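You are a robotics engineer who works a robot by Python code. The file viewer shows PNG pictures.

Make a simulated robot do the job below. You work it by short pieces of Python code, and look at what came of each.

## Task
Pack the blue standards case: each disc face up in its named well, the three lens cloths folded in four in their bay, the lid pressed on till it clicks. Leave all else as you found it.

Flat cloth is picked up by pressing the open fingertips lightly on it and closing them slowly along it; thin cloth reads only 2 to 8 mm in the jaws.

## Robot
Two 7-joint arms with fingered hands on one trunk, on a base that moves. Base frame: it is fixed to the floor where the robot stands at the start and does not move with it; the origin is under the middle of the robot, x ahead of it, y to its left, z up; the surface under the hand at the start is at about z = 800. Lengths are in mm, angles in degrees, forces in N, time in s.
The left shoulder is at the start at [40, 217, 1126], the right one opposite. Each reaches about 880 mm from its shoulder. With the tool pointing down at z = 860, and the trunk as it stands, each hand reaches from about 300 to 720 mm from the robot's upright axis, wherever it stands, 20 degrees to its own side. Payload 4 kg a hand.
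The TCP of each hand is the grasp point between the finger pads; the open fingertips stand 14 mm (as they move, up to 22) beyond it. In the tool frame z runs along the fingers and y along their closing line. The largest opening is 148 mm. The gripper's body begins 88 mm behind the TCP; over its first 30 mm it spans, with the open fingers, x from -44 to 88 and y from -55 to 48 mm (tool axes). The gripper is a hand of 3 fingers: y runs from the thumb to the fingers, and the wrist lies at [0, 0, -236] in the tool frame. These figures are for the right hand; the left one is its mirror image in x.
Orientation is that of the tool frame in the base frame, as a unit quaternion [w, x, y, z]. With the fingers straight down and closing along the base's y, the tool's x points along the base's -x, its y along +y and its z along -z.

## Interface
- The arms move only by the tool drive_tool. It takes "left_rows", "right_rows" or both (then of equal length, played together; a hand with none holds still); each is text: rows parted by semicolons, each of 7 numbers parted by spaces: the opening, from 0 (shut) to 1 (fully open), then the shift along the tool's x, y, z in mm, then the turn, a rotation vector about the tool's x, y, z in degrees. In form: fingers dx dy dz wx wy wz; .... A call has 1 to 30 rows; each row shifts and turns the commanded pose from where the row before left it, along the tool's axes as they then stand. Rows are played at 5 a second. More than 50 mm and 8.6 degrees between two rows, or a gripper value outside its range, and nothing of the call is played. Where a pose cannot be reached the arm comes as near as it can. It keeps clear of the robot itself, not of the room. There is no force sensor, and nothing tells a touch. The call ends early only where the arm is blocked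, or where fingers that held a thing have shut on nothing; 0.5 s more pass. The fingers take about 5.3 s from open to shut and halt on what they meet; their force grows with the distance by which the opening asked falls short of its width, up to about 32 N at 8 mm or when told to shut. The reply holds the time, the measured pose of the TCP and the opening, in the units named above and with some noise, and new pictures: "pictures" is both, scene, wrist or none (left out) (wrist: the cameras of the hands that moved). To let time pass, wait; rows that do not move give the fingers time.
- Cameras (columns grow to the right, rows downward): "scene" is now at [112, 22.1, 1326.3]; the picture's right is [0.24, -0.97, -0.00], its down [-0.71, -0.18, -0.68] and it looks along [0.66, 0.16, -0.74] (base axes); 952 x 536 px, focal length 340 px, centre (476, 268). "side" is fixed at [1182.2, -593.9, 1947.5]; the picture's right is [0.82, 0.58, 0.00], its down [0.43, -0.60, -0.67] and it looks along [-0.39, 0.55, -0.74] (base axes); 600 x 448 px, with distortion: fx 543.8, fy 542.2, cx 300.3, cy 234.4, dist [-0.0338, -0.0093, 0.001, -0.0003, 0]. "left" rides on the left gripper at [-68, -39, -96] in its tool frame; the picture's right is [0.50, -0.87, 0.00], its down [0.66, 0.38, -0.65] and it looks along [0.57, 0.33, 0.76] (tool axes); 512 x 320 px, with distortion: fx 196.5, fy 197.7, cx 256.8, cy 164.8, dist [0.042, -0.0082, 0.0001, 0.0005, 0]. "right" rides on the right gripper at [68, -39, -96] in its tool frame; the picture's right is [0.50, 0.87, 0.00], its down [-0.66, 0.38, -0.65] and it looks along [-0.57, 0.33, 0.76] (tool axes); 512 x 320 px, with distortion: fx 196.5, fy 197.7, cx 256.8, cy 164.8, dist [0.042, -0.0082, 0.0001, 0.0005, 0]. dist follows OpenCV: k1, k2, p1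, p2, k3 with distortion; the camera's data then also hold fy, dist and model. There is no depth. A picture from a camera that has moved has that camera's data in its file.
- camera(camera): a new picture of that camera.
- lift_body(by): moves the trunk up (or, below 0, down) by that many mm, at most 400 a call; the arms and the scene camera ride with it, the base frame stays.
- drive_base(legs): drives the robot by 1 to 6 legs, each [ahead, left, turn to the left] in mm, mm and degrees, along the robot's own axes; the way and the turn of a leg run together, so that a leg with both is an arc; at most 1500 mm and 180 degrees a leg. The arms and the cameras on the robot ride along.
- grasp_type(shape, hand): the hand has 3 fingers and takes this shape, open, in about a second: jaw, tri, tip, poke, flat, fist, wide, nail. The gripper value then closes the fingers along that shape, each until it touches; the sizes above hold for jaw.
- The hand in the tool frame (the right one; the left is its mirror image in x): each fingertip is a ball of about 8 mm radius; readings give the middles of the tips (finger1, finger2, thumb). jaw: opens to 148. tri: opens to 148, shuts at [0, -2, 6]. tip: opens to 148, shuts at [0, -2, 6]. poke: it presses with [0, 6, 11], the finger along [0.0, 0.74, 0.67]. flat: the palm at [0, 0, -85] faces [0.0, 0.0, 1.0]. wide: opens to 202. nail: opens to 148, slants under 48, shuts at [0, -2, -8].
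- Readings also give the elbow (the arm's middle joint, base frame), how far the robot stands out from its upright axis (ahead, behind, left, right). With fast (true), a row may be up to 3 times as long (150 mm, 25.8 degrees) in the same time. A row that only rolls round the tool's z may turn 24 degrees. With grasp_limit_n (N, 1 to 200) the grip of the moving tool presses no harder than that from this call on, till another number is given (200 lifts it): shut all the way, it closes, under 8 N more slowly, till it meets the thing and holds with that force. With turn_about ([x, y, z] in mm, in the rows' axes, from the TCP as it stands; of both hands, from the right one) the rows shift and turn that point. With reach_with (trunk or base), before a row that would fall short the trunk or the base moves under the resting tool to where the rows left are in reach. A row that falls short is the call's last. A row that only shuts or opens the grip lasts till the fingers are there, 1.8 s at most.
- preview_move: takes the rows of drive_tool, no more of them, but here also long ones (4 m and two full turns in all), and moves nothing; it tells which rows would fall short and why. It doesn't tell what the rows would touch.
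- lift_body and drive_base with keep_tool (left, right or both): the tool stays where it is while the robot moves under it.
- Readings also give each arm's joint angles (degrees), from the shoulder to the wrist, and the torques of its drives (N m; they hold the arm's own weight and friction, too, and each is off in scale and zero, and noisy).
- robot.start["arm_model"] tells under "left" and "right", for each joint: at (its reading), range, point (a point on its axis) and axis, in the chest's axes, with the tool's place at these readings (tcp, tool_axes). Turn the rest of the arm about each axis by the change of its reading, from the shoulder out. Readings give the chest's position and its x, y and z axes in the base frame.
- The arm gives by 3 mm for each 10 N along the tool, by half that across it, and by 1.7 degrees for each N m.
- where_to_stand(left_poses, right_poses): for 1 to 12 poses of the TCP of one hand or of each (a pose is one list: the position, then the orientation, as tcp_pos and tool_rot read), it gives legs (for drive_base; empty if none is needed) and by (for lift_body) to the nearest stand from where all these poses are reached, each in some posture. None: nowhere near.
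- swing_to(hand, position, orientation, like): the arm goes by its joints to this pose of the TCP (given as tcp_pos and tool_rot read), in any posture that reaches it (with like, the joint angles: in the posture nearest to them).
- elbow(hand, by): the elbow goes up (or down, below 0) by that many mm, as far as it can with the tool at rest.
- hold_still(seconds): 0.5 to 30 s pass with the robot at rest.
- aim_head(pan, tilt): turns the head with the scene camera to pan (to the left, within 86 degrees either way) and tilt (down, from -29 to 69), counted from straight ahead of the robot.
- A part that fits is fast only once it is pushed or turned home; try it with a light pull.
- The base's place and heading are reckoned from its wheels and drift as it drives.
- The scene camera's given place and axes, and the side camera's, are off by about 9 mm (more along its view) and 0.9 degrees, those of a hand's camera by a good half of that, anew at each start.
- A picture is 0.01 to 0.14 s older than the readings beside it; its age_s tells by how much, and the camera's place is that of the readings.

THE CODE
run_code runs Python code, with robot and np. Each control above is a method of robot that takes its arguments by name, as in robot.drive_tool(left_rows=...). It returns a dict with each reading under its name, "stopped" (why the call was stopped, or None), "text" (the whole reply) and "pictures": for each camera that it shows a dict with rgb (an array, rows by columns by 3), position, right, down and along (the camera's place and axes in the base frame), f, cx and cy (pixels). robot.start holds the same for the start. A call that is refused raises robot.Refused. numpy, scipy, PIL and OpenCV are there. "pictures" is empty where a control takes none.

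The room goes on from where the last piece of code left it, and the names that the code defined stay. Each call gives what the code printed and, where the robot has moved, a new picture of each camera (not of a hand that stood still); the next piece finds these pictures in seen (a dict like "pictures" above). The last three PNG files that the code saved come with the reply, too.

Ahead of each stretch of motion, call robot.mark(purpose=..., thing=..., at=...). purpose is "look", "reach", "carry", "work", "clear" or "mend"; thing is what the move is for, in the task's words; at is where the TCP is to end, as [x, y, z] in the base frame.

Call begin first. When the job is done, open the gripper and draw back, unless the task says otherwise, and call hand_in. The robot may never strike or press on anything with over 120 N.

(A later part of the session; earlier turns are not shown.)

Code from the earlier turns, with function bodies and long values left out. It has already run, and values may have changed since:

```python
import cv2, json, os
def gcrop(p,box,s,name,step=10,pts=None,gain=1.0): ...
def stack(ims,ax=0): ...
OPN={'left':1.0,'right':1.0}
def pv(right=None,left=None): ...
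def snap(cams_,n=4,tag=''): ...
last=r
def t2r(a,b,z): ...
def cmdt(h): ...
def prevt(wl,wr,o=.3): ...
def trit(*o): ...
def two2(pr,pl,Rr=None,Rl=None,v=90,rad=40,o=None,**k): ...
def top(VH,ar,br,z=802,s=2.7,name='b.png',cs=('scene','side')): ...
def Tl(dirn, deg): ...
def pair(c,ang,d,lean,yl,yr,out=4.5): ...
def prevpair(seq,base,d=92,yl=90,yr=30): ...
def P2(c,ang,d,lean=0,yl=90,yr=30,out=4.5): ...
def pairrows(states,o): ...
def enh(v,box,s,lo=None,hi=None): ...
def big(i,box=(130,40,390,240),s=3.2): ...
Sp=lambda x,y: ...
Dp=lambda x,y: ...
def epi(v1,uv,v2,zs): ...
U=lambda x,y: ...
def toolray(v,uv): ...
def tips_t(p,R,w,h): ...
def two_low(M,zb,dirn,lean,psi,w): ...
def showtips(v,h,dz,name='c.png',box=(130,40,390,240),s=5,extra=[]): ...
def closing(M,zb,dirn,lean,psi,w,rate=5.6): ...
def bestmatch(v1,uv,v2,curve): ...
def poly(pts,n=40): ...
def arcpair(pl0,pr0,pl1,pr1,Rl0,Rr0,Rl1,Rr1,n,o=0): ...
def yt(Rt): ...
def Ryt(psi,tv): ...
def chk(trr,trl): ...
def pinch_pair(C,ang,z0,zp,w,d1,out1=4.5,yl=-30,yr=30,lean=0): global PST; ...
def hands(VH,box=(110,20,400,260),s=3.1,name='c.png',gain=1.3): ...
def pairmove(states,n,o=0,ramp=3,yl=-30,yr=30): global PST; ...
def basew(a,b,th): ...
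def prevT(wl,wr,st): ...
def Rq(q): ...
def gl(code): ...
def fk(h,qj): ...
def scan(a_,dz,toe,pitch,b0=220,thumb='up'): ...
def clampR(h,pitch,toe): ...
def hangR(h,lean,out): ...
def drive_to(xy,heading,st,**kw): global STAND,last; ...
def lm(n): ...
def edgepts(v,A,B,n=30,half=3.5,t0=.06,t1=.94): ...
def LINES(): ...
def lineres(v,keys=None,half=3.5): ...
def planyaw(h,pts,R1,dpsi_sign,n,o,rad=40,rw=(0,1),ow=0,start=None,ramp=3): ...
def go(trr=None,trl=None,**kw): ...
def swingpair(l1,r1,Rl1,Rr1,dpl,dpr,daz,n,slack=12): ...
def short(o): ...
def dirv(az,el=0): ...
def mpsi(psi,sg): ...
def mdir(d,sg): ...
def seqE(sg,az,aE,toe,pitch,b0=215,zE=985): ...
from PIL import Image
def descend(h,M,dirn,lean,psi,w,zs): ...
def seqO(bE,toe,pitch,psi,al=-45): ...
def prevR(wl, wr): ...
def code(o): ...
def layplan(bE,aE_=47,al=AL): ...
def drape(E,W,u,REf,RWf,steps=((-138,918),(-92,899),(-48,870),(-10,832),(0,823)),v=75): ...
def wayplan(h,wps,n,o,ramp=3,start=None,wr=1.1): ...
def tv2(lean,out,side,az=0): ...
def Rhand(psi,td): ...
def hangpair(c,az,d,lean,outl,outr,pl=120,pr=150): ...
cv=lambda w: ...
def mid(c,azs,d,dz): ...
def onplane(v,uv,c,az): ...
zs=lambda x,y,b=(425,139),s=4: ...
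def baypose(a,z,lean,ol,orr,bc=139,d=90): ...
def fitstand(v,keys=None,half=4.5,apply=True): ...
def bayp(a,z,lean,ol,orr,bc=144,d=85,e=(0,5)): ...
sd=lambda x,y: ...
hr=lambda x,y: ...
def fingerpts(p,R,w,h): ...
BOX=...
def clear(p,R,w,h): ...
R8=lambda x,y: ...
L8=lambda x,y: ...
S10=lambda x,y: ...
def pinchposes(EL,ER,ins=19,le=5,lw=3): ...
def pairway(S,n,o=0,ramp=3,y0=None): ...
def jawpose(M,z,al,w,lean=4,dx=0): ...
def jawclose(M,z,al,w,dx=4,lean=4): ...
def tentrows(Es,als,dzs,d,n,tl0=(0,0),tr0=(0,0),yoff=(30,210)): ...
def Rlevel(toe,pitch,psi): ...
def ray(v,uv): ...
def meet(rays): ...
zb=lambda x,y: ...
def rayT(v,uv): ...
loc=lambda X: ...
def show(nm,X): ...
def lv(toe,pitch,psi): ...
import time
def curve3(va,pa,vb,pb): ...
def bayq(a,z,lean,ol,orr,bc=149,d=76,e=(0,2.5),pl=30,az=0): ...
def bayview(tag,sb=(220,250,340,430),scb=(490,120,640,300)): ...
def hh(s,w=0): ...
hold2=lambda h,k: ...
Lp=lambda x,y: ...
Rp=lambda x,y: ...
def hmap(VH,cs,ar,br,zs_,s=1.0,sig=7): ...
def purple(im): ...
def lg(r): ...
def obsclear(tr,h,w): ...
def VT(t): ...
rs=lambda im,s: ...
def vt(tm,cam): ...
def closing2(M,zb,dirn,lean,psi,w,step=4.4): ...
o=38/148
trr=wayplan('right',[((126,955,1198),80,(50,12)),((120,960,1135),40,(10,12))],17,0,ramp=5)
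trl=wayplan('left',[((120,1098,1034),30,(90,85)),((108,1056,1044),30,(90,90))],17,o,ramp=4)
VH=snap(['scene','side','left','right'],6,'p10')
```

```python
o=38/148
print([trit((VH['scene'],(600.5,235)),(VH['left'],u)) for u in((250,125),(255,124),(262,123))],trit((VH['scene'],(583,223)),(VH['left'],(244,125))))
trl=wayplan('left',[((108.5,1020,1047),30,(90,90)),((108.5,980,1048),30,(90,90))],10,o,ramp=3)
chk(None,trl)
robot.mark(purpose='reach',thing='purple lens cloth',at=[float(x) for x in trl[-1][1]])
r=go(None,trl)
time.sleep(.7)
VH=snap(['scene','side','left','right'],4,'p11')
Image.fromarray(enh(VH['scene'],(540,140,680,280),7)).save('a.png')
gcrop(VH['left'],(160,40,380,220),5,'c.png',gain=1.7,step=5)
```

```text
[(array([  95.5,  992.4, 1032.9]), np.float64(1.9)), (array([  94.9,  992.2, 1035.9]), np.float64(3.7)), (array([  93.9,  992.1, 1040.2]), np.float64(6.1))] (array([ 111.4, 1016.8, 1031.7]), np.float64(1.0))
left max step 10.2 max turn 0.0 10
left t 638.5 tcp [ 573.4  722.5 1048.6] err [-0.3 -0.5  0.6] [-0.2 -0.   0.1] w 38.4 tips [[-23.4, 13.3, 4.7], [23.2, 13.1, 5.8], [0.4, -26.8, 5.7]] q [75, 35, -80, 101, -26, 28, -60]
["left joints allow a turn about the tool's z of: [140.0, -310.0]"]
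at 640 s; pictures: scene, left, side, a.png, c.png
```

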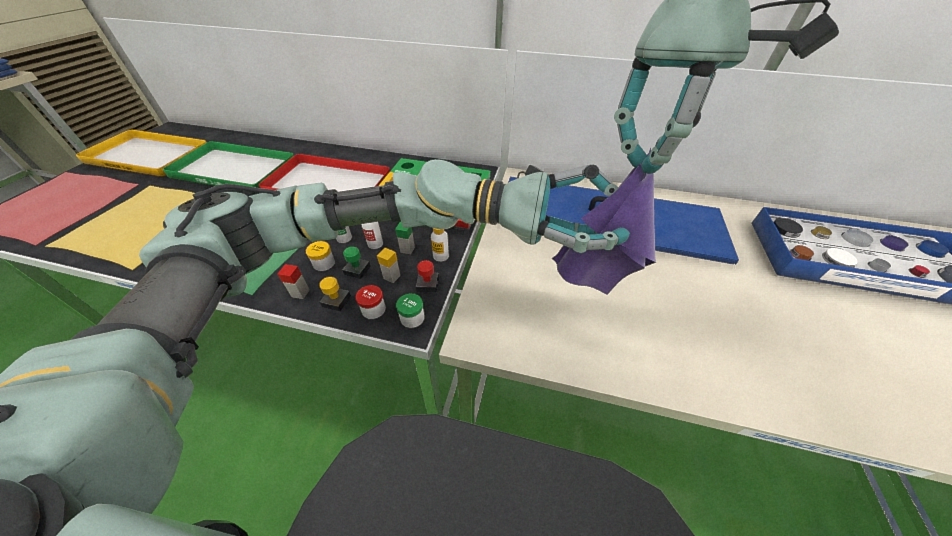

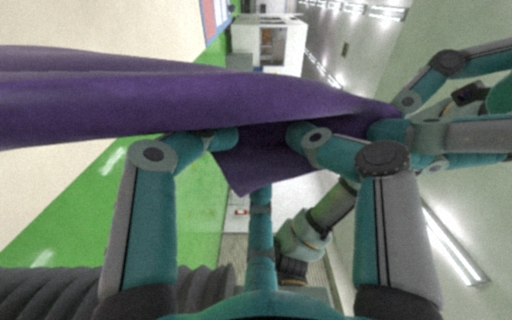

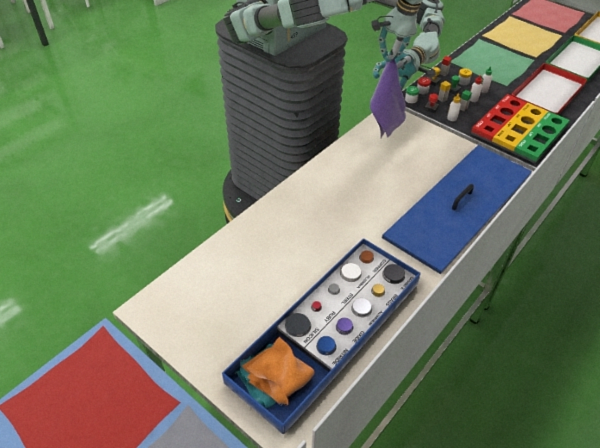

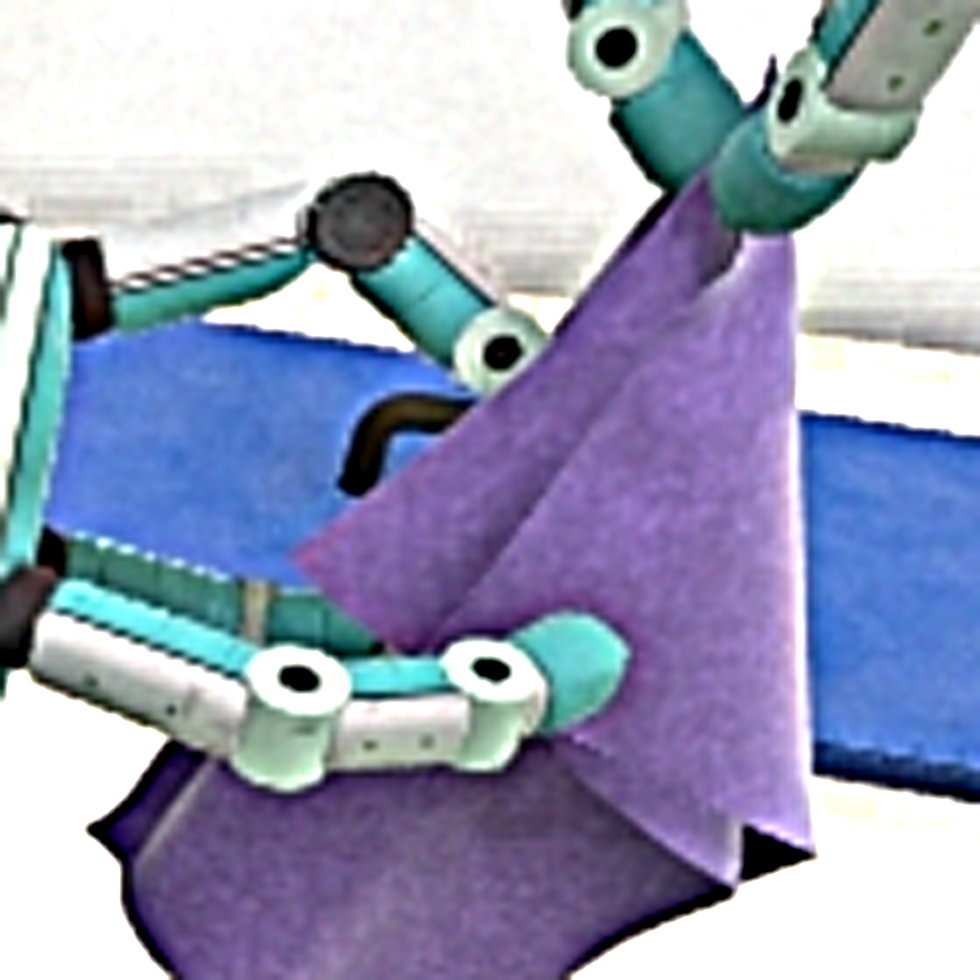

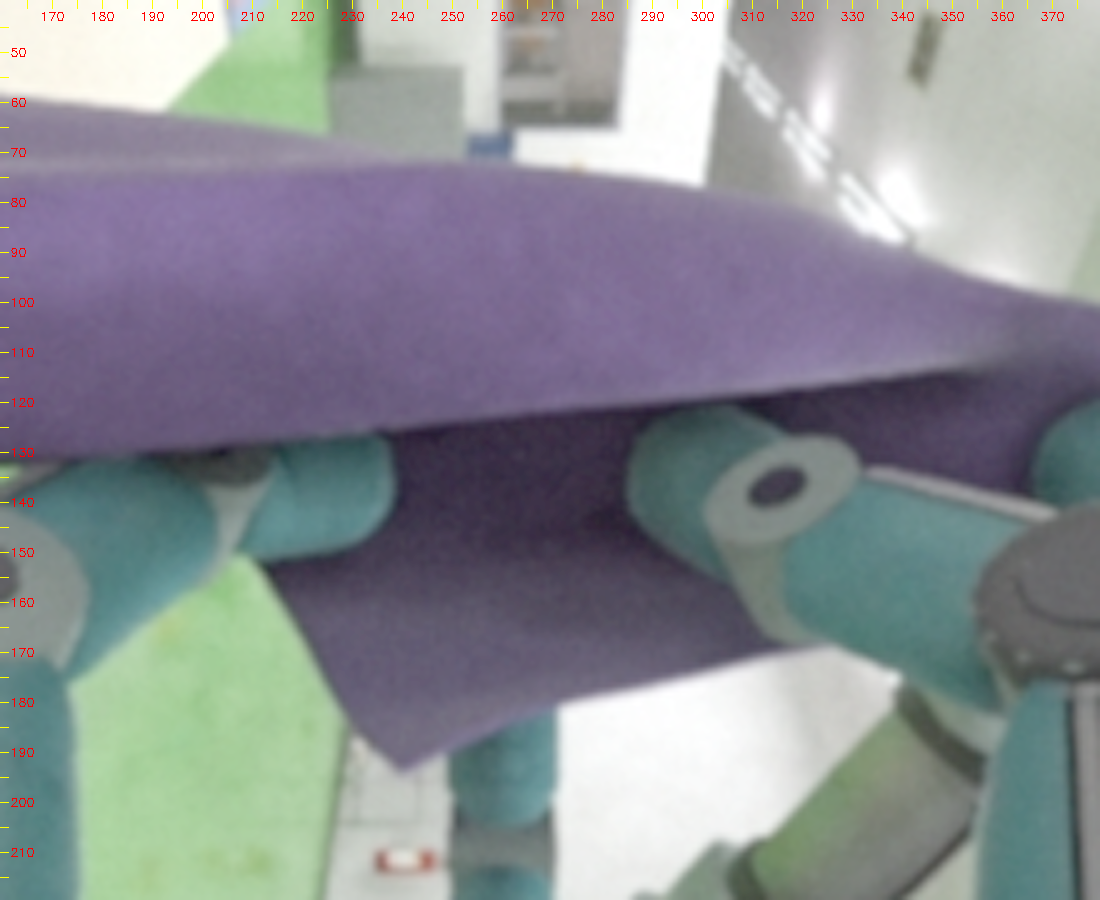

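```python
print(BOX)
VH=snap(['scene','side','left','right'],4,'p12')
hands(VH,(0,0,512,320),2)
Image.fromarray(cv2.resize(VH['scene']['rgb'],None,fx=1.6,fy=1.6,interpolation=cv2.INTER_CUBIC)).save('a.png')
print(cmdt('left'),cmdt('right'),OPN)
print(last['text'])
```

```text
{'near': ((349, 49, 799), (355, 571.5, 849)), 'far': ((524, 49, 799), (529.5, 571.5, 849)), 'right': ((349, 49, 799), (529.5, 54.5, 849)), 'insert': ((355, 224, 799), (524, 566, 834.5)), 'discs': ((360, 230, 799), (520, 560, 846.5)), 'panel': ((575, -100, 799), (600, 1300, 1150))}
[ 108.5  980.  1048. ] [ 120.  960. 1135.] {'left': 0.25675675675675674, 'right': 0}
time: 638.5
left_tcp_pos: [573.4, 722.5, 1048.6]
left_tool_rot: [-0.215, -0.15, 0.69, -0.675]
left_grip_width: 38.4
left_shape: jaw
left_fingertips: [[-23.4, 13.3, 4.7], [23.2, 13.1, 5.8], [0.4, -26.8, 5.7]]
left_joint angles: [74.6, 34.8, -80.3, 101.4, -25.9, 28.3, -60.3]
left_joint torques: [18.42, 0.72, 6.92, 0.89, 0.26, -0.11, -0.06]
left_elbow: [473.0, 1211.0, 1042.0]
right_tcp_pos: [582.9, 703.0, 1134.6]
right_tool_rot: [-0.101, -0.295, 0.95, 0.023]
right_grip_width: 0.0
right_shape: jaw
right_fingertips: [[3.5, 7.5, 7.2], [-10.1, 5.9, 6.2], [0.3, -2.8, 5.7]]
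right_joint angles: [119.8, 13.5, -98.6, 62.8, -112.5, 143.9, 44.7]
right_joint torques: [18.21, 0.14, 4.66, -4.07, -0.14, 0.16, 0.25]
right_elbow: [412.0, 540.0, 1298.0]
left joints allow a turn about the tool's z of: [140.0, -310.0]
trunk travel left (down, up): [-292.0, 214.0]
robot x, y, heading: [90.7, 850.7, -5.8]
stands out: [610.0, 280.0, 470.0, 340.0]
chest position: [91.8, 847.7, 1120.8]
chest axes: [[0.9945, -0.1041, -0.005], [0.1041, 0.9946, -0.0004], [0.005, -0.0001, 1.0]]
head pan, tilt: [13.9, 47.0]
at 643 s; pictures: a.png
```

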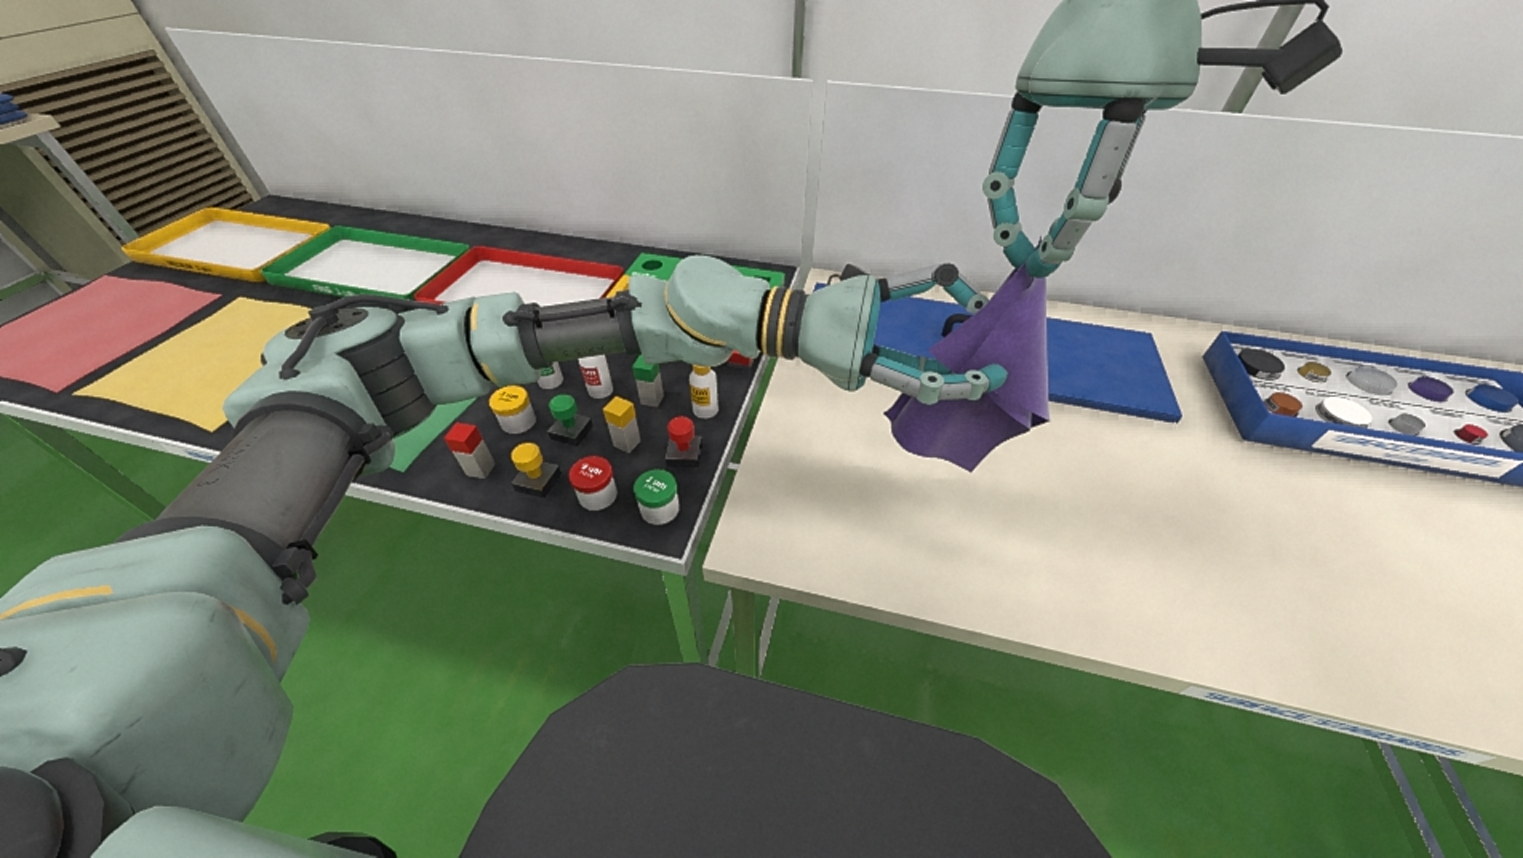

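```python
hands(VH,(0,0,512,320),1.8)
Image.fromarray(stack([cv2.resize(VH['scene']['rgb'][130:320,520:700],None,fx=5,fy=5,interpolation=cv2.INTER_CUBIC),cv2.resize(VH['side']['rgb'],None,fx=950/448,fy=950/448,interpolation=cv2.INTER_CUBIC)[:950]],1)).save('c.png')
import linecache
ks=[k for k in linecache.cache if k.startswith('<')]
print(len(ks),ks[-5:])
```

```text
0 []
at 643 s; pictures: none, as the robot has not moved
```

```python
import os
print(os.getcwd(),os.listdir('.')[:20])
hands(VH,(0,0,512,320),1.8,name='b.png')
Image.fromarray(stack([cv2.resize(VH['scene']['rgb'][130:320,520:700],None,fx=5,fy=5,interpolation=cv2.INTER_CUBIC),cv2.resize(VH['side']['rgb'],None,fx=2,fy=2,interpolation=cv2.INTER_CUBIC)],1)).save('a.png')
print([(f,os.path.getsize(f)) for f in os.listdir('.') if f.endswith('.png')])
```

```text
/workdir/runs/start0 ['start_scene.png', 'start_side.png', 'now.json', '.link', '.new', 'a.png', '.mark', 'c.png', '.shown', 'start_right.png', 'printed.txt', 'start_left.png', 'pics', 'b.png']
[('start_scene.png', 770466), ('start_side.png', 421613), ('a.png', 1639425), ('c.png', 1735832), ('start_right.png', 235590), ('start_left.png', 239744), ('b.png', 1132137)]
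at 643 s; pictures: b.png
```

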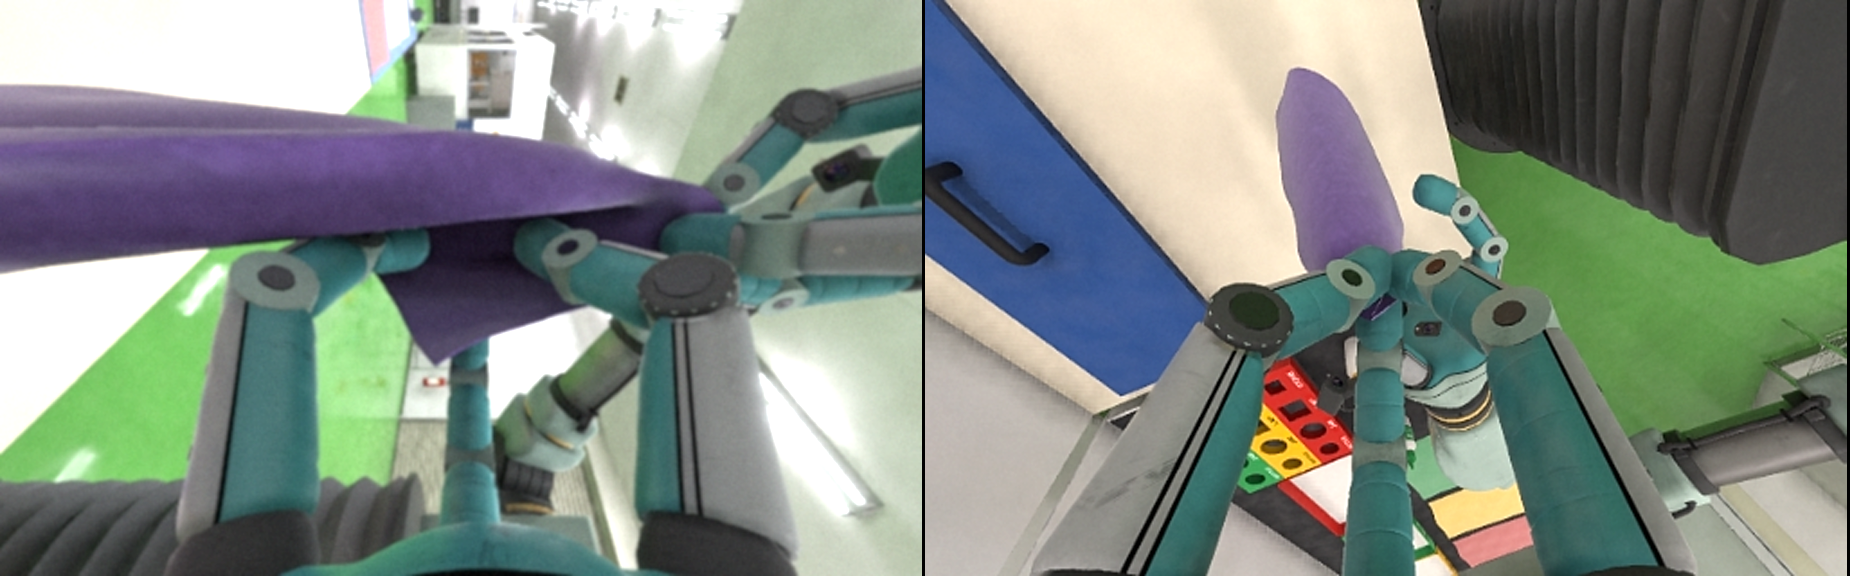

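```python
robot.mark(purpose='reach',thing='purple lens cloth, open corners',at=[float(x) for x in t2r(103,980,1048)])
trl=wayplan('left',[((103,980,1048),30,(90,90))],5,0,ramp=2)
trl=trl+[trl[-1]]*3
chk(None,trl)
r=go(None,trl,grasp_limit_n=14)
VH=snap(['scene','side','left','right'],4,'p13')
hands(VH,(60,0,460,260),2.0,name='b.png')
Image.fromarray(cv2.resize(VH['scene']['rgb'][130:320,520:700],None,fx=4,fy=4,interpolation=cv2.INTER_CUBIC)).save('a.png')
```

```text
left max step 1.6 max turn 0.0 8
left t 646.2 tcp [ 567.8  722.5 1048.5] err [-0.4 -1.   0.5] [-0.3 -0.   0.1] w 0.0 tips [[-7.1, 3.1, 8.0], [8.9, 5.9, 9.1], [1.0, -6.1, 8.0]] q [74, 35, -81, 103, -26, 27, -60]
["left joints allow a turn about the tool's z of: [140.0, -310.0]"]
at 646 s; pictures: scene, left, side, b.png, a.png
```

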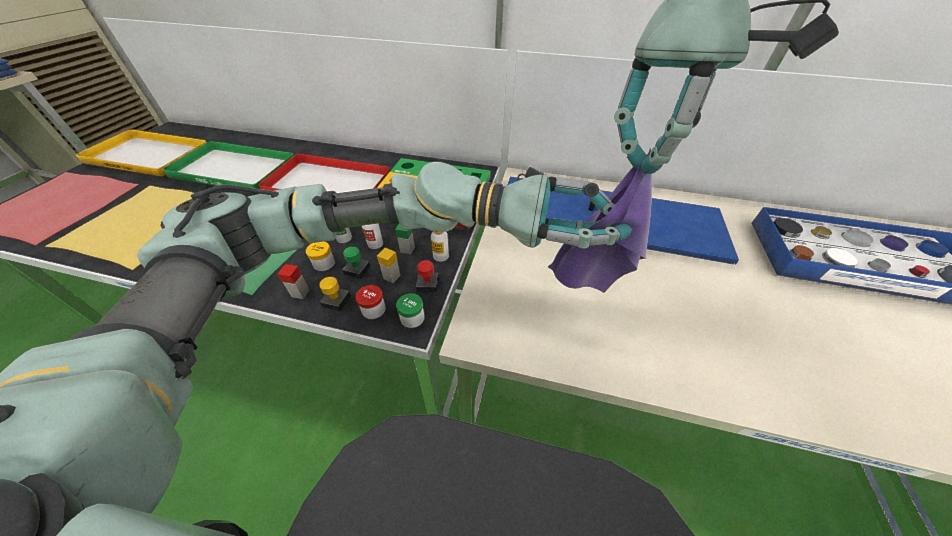

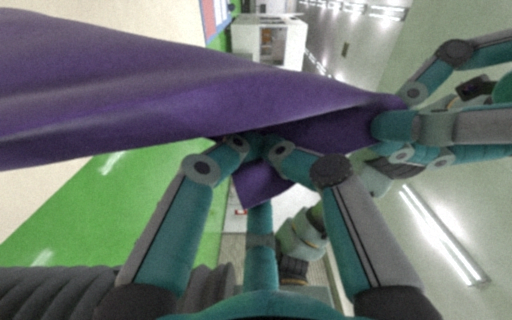

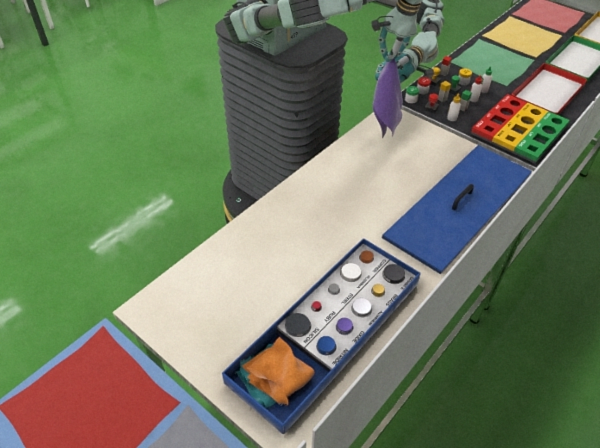

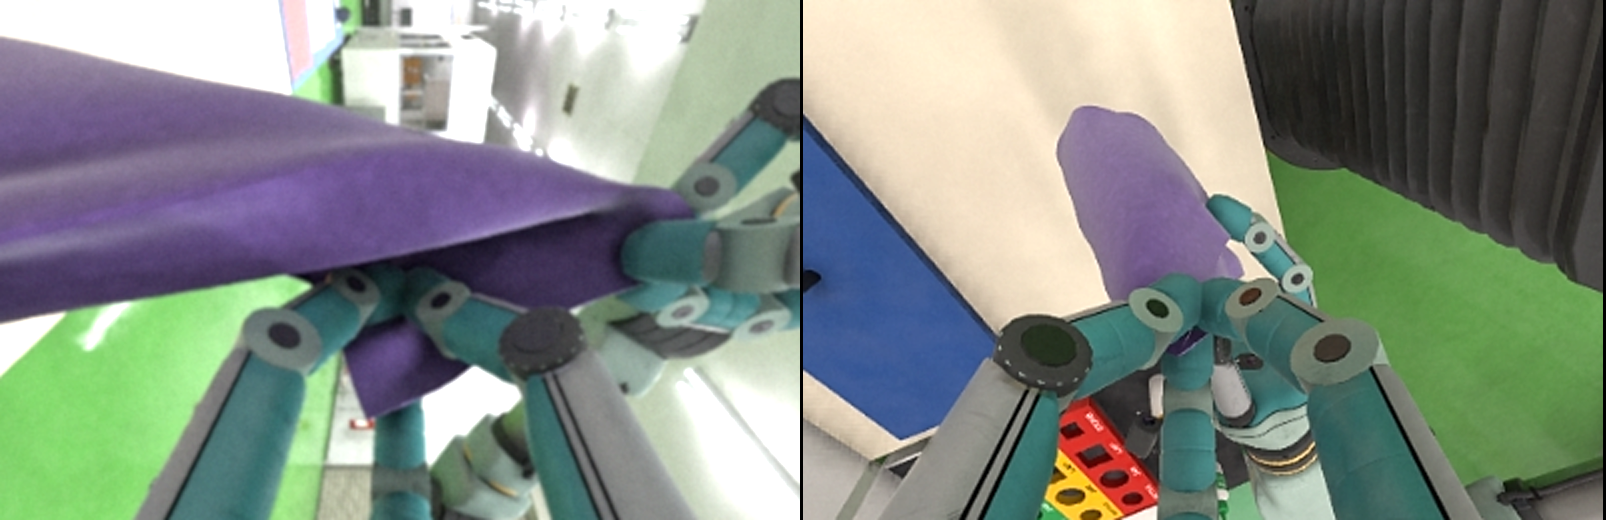

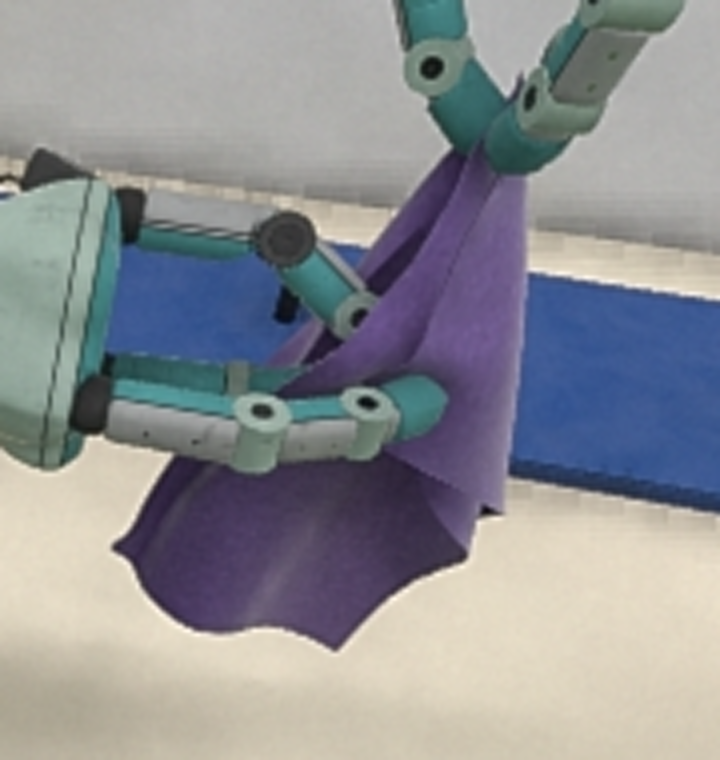

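```python
def bayp(a,z,lean,ol,orr,bc=140,d=84,e=(0,-10),pl=30,pr=-55,az=0):
    L,R_=hangpair((a,bc,z),az,d,lean,ol,orr,pl,pr); de=np.array([e[0],0,e[1]])
    return (L[0]+de,)+L[1:],(R_[0]-de,)+R_[1:]
def ctc(s): return np.array(s[0],float)+Rhand(*s[1:])@np.array([0,0,7.])
def unc(pr,cend=(157,1048,1095),ol=20,orr=20,d=84):
    Lf,Rf=hangpair(cend,6,d,0,ol,orr,30,pr); de=np.array([0,0,10.]); Lf=(Lf[0]-de,)+Lf[1:]; Rf=(Rf[0]+de,)+Rf[1:]
    L0=(cmdt('left'),30,(90,90)); R0=(cmdt('right'),40,(10,12))
    v0=ctc(L0)-ctc(R0); v1=ctc(Lf)-ctc(Rf); S=[]
    tvv=lambda t:t[1]*np.array([np.cos(np.radians(t[0])),np.sin(np.radians(t[0]))])
    def mix(A,B,t):
        v=tvv(A[2])*(1-t)+tvv(B[2])*t; return A[1]*(1-t)+B[1]*t,(np.degrees(np.arctan2(v[1],v[0])),np.hypot(*v))
    for t in(.25,.5,.75):
        n=v0*(1-t)+v1*t; n*=(np.linalg.norm(v0)*(1-t)+np.linalg.norm(v1)*t-1.5)/np.linalg.norm(n)
        r_=mix(R0,Rf,t); l_=mix(L0,Lf,t); cr=ctc(R0)*(1-t)+ctc(Rf)*t
        S.append(((cr+n-Rhand(*l_)@np.array([0,0,7.]),)+l_,(cr-Rhand(*r_)@np.array([0,0,7.]),)+r_))
    S.append((Lf,Rf)); print(np.linalg.norm(v0),np.linalg.norm(v1))
    return S
for pr in(-45,-60):
    S=unc(pr); print([hh(s) for s in S]); 
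    for s in S: print(np.round(s[0][0]),np.round(s[1][0]))
    trr,trl=pairway(S,22,0); chk(trr,trl); print(pr,pv(trr,trl))
```

```text
82.7191382454829 81.69759034067262
[42.2, 43.7, 42.3, 33.7]
[ 114. 1012. 1050.] [ 130.  972. 1128.]
[ 126. 1044. 1059.] [ 141.  983. 1120.]
[ 139. 1070. 1072.] [ 151.  995. 1113.]
[ 153. 1090. 1085.] [ 161. 1006. 1105.]
right max step 4.0 max turn 4.7 22
left max step 6.8 max turn 4.1 22
dist [91. 90. 90. 89. 89. 89. 88. 88. 88. 88. 88. 87. 87. 87. 87. 86. 86. 86. 86. 86. 86. 86.]
-45 every row is in reach
82.7191382454829 81.69759034067262
[42.4, 43.7, 39.7, 28.8]
[ 114. 1012. 1050.] [ 130.  972. 1128.]
[ 126. 1044. 1059.] [ 141.  983. 1120.]
[ 139. 1070. 1072.] [ 151.  995. 1113.]
[ 153. 1090. 1085.] [ 161. 1006. 1105.]
right max step 4.0 max turn 5.6 22
left max step 6.8 max turn 4.1 22
dist [91. 90. 90. 89. 89. 89. 88. 88. 88. 88. 88. 87. 87. 87. 87. 86. 86. 86. 86. 86. 86. 86.]
-60 every row is in reach
at 646 s; pictures: scene, side
```

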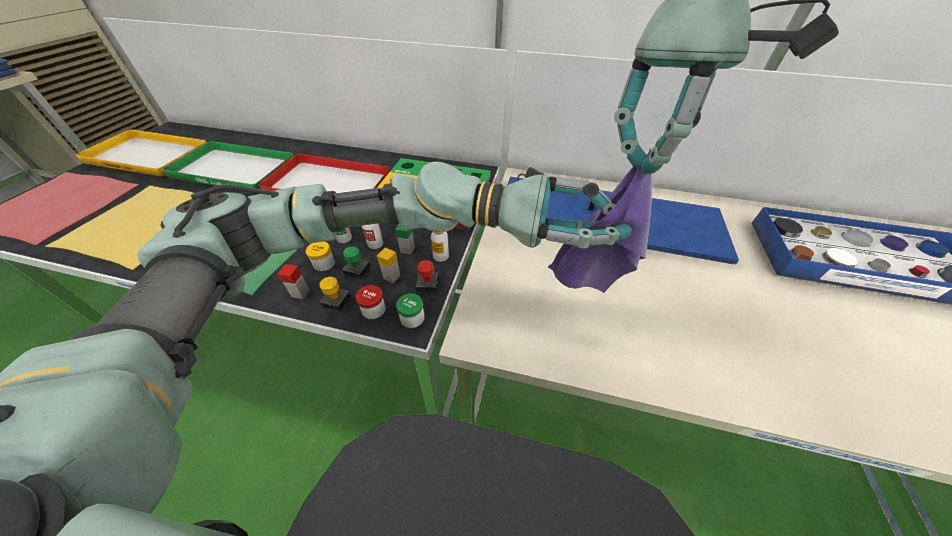

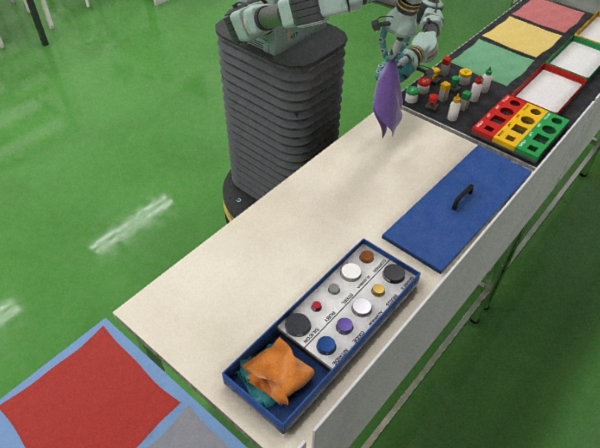

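```python
path_=[(291,1095,0),(328,1120,0),(374,1118,0),(379,1095,0),(380,1075,6),(393,1046,15),(406,1030,18),(434,1007,23),(468,982,27),(498,956,31),(490,943,31),(465,923,31),(437,902,29),(408,884,25)]
for st in[(-254,200,-6),(-254,170,-6),(-254,140,0),(-254,230,-10)]:
  for pr in(-30,-45,-60):
    Q=[bayp(a,z,l,20,20,pr=pr) for a,z,l in path_]
    o=prevT([(q[0][0],Rhand(*q[0][1:])) for q in Q],[(q[1][0],Rhand(*q[1][1:])) for q in Q],st)
    print(st,pr,code(o))
```

```text
(-254, 200, -6) -30 r3,4:stretched:12/0
(-254, 200, -6) -45 r3,4:stretched:12/0
(-254, 200, -6) -60 r3,4:stretched:12/0
(-254, 170, -6) -30 r3,4:stretched:15/0
(-254, 170, -6) -45 r3,4:stretched:15/0
(-254, 170, -6) -60 r3,4:stretched:15/0
(-254, 140, 0) -30 ok
(-254, 140, 0) -45 ok
(-254, 140, 0) -60 ok
(-254, 230, -10) -30 r3,4:stretched:27/0
(-254, 230, -10) -45 r3,4:stretched:27/0
(-254, 230, -10) -60 r3,4:stretched:27/0
at 646 s; pictures: scene, side
```

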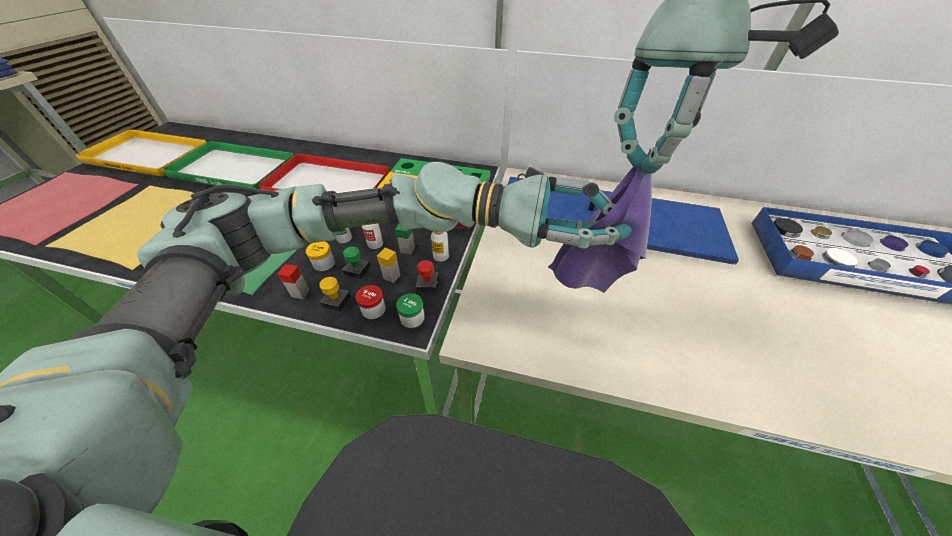

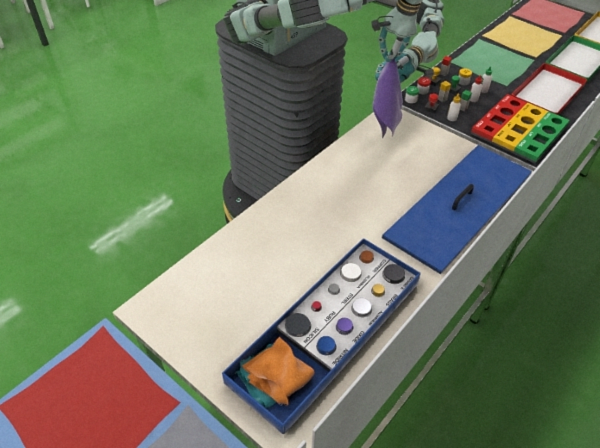

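```python
def unc(pr,cend=(157,1042,1095),ol=20,orr=20,d=85,az=0):
    Lf,Rf=hangpair(cend,az,d,0,ol,orr,30,pr); de=np.array([0,0,10.]); Lf=(Lf[0]-de,)+Lf[1:]; Rf=(Rf[0]+de,)+Rf[1:]
    L0=(cmdt('left'),30,(90,90)); R0=(cmdt('right'),40,(10,12))
    v0=ctc(L0)-ctc(R0); v1=ctc(Lf)-ctc(Rf); S=[]
    tvv=lambda t:t[1]*np.array([np.cos(np.radians(t[0])),np.sin(np.radians(t[0]))])
    def mix(A,B,t):
        v=tvv(A[2])*(1-t)+tvv(B[2])*t; return A[1]*(1-t)+B[1]*t,(np.degrees(np.arctan2(v[1],v[0])),np.hypot(*v))
    for t in(.25,.5,.75):
        n=v0*(1-t)+v1*t; n*=(np.linalg.norm(v0)*(1-t)+np.linalg.norm(v1)*t-1.5)/np.linalg.norm(n)
        r_=mix(R0,Rf,t); l_=mix(L0,Lf,t); cr=ctc(R0)*(1-t)+ctc(Rf)*t
        S.append(((cr+n-Rhand(*l_)@np.array([0,0,7.]),)+l_,(cr-Rhand(*r_)@np.array([0,0,7.]),)+r_))
    S.append((Lf,Rf)); print(np.linalg.norm(v0),np.linalg.norm(v1))
    return S
S=unc(-55); print([hh(s) for s in S])
trr,trl=pairway(S,20,0); chk(trr,trl)
robot.mark(purpose='work',thing='purple lens cloth (hang it straight, folded in two)',at=[float(x) for x in trl[-1][1]])
r=go(trr,trl)
VH=snap(['scene','side','left','right'],4,'p14')
hands(VH,(60,0,460,260),2.0,name='b.png')
Image.fromarray(stack([cv2.resize(VH['scene']['rgb'][110:320,460:660],None,fx=3.6,fy=3.6,interpolation=cv2.INTER_CUBIC),cv2.resize(VH['side']['rgb'][20:170,360:470],None,fx=5,fy=5,interpolation=cv2.INTER_CUBIC)],1)).save('a.png')
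```

```text
82.7191382454829 82.66752508367034
[42.7, 44.8, 41.6, 31.0]
right max step 4.1 max turn 6.3 20
left max step 7.5 max turn 4.6 20
dist [91. 90. 90. 89. 89. 89. 89. 88. 88. 88. 88. 88. 87. 87. 87. 87. 87. 87. 87. 87.]
right t 650.9 tcp [ 623.4  738.4 1104.2] err [-0.5  0.7 -0.8] [ 0.2 -0.1 -0.4] w 0.0 tips [[2.2, 7.0, 7.1], [-11.6, 4.8, 5.8], [-0.3, -2.9, 6.4]] q [96, 19, -59, 76, -132, 135, 157]
left t 650.9 tcp [ 631.7  820.6 1085.7] err [-0.3 -1.7  0.7] [-0.  -0.1  0.1] w 0.0 tips [[-7.1, 3.1, 8.0], [8.9, 5.9, 9.1], [0.4, -7.5, 8.2]] q [130, 16, -126, 77, -54, 78, -41]
["left joints allow a turn about the tool's z of: [130.0, -220.0]", "right joints allow a turn about the tool's z of: [30.0, -330.0]"]
at 651 s; pictures: scene, right, left, side, b.png, a.png
```

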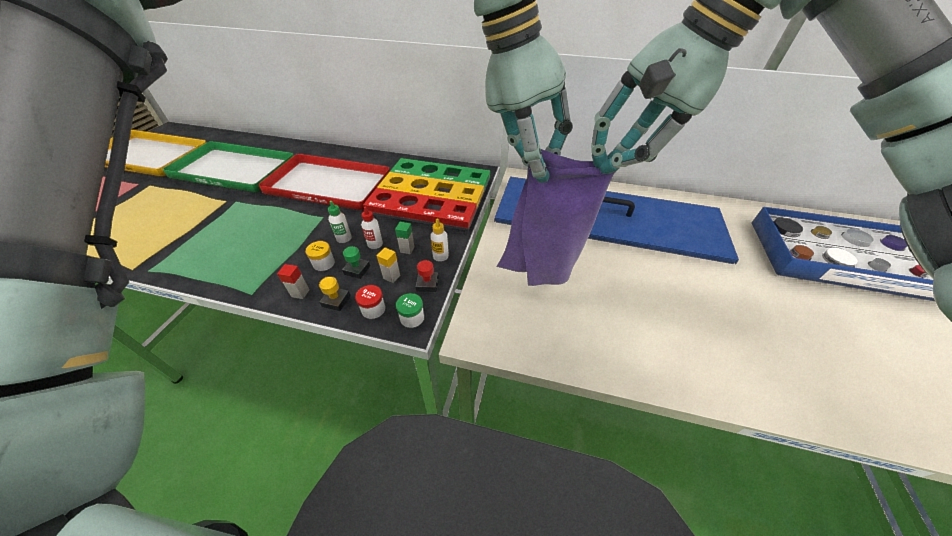

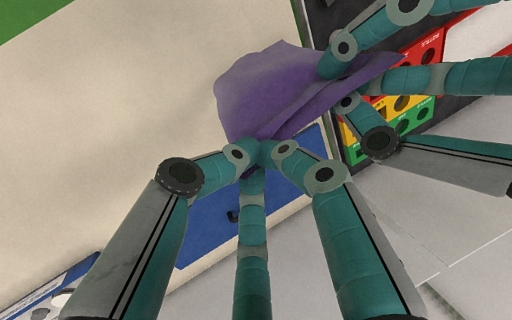

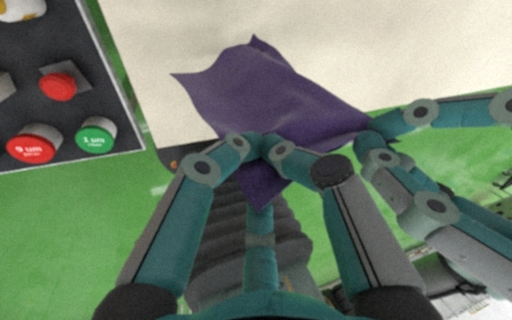

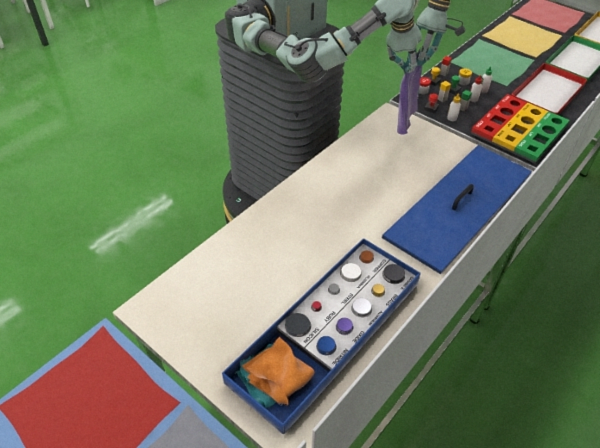

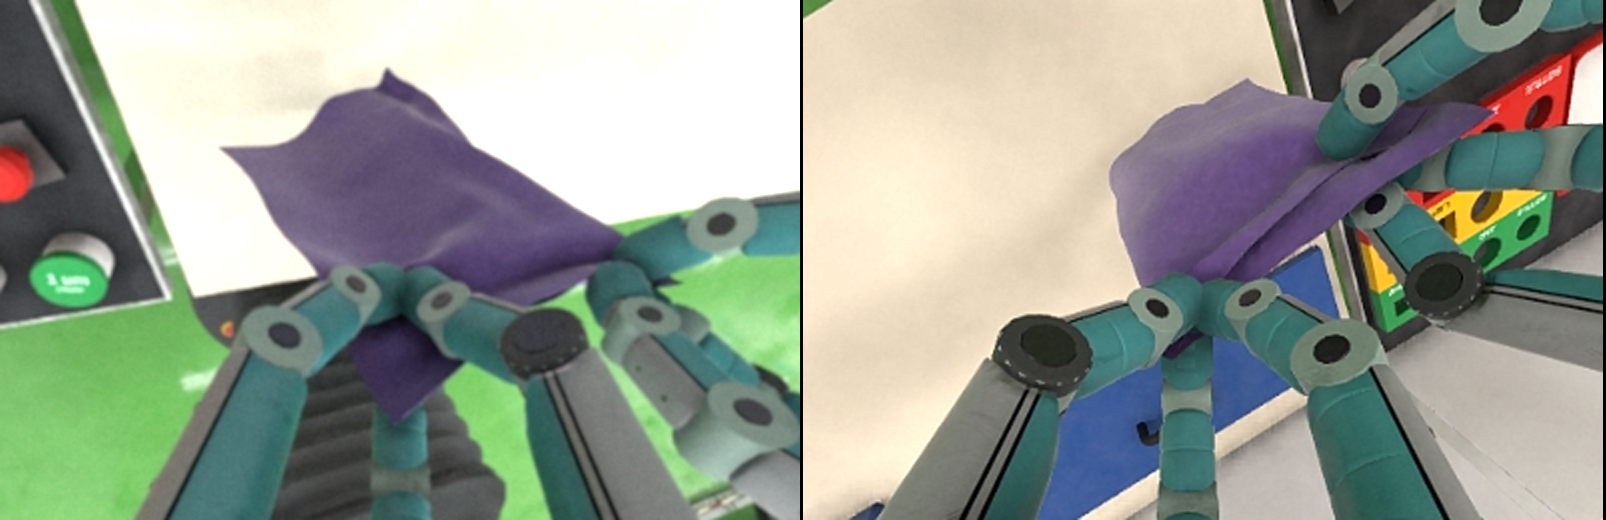

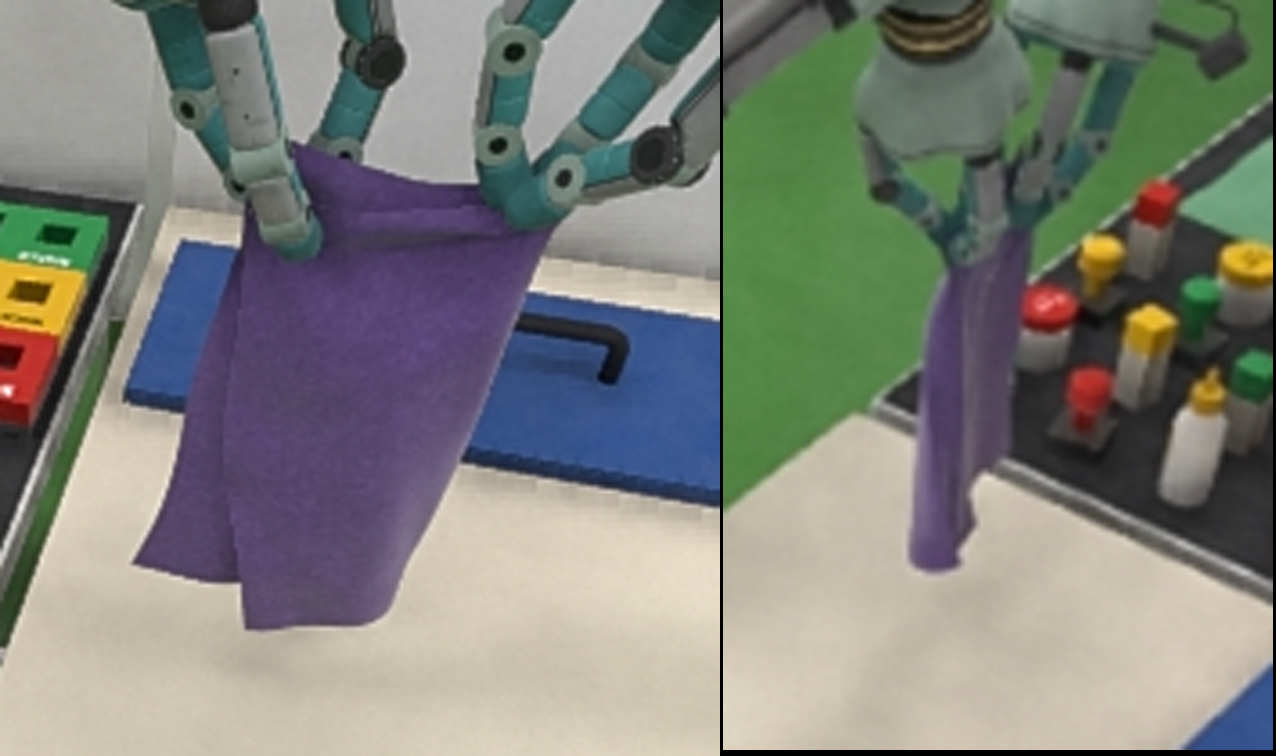

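```python
sc,sd,lf,rt=[VH[c] for c in('scene','side','left','right')]
print('far hem corner',trit((sc,(497.3,266)),(lf,(171,74))))
print('near hem corner',trit((sc,(528,284.3)),(rt,(282.5,40))))
print('near hem corner b',trit((sc,(528,284.3)),(lf,(254,34))))
print('fold hem',trit((sc,(567,281)),(sd,(402.5,133.5))))
print('top corner far',trit((sc,(541,149)),(lf,(260,210)),(rt,(405,55))))
Image.fromarray(stack([enh(sc,(480,130,630,300),5),enh(lf,(150,10,400,230),3.5)],1)).save('a.png')
Image.fromarray(stack([enh(rt,(190,10,430,200),4)],1)).save('b.png')
```

```text
far hem corner (array([ 155. , 1133.4,  875.4]), np.float64(0.1))
near hem corner (array([ 135.6, 1098.3,  893.9]), np.float64(23.3))
near hem corner b (array([ 180.1, 1039.4,  836.2]), np.float64(23.2))
fold hem (array([ 177.6, 1009.1,  853.2]), np.float64(3.4))
top corner far (array([ 142.9, 1092. , 1115.7]), np.float64(8.8))
at 651 s; pictures: a.png, b.png
```

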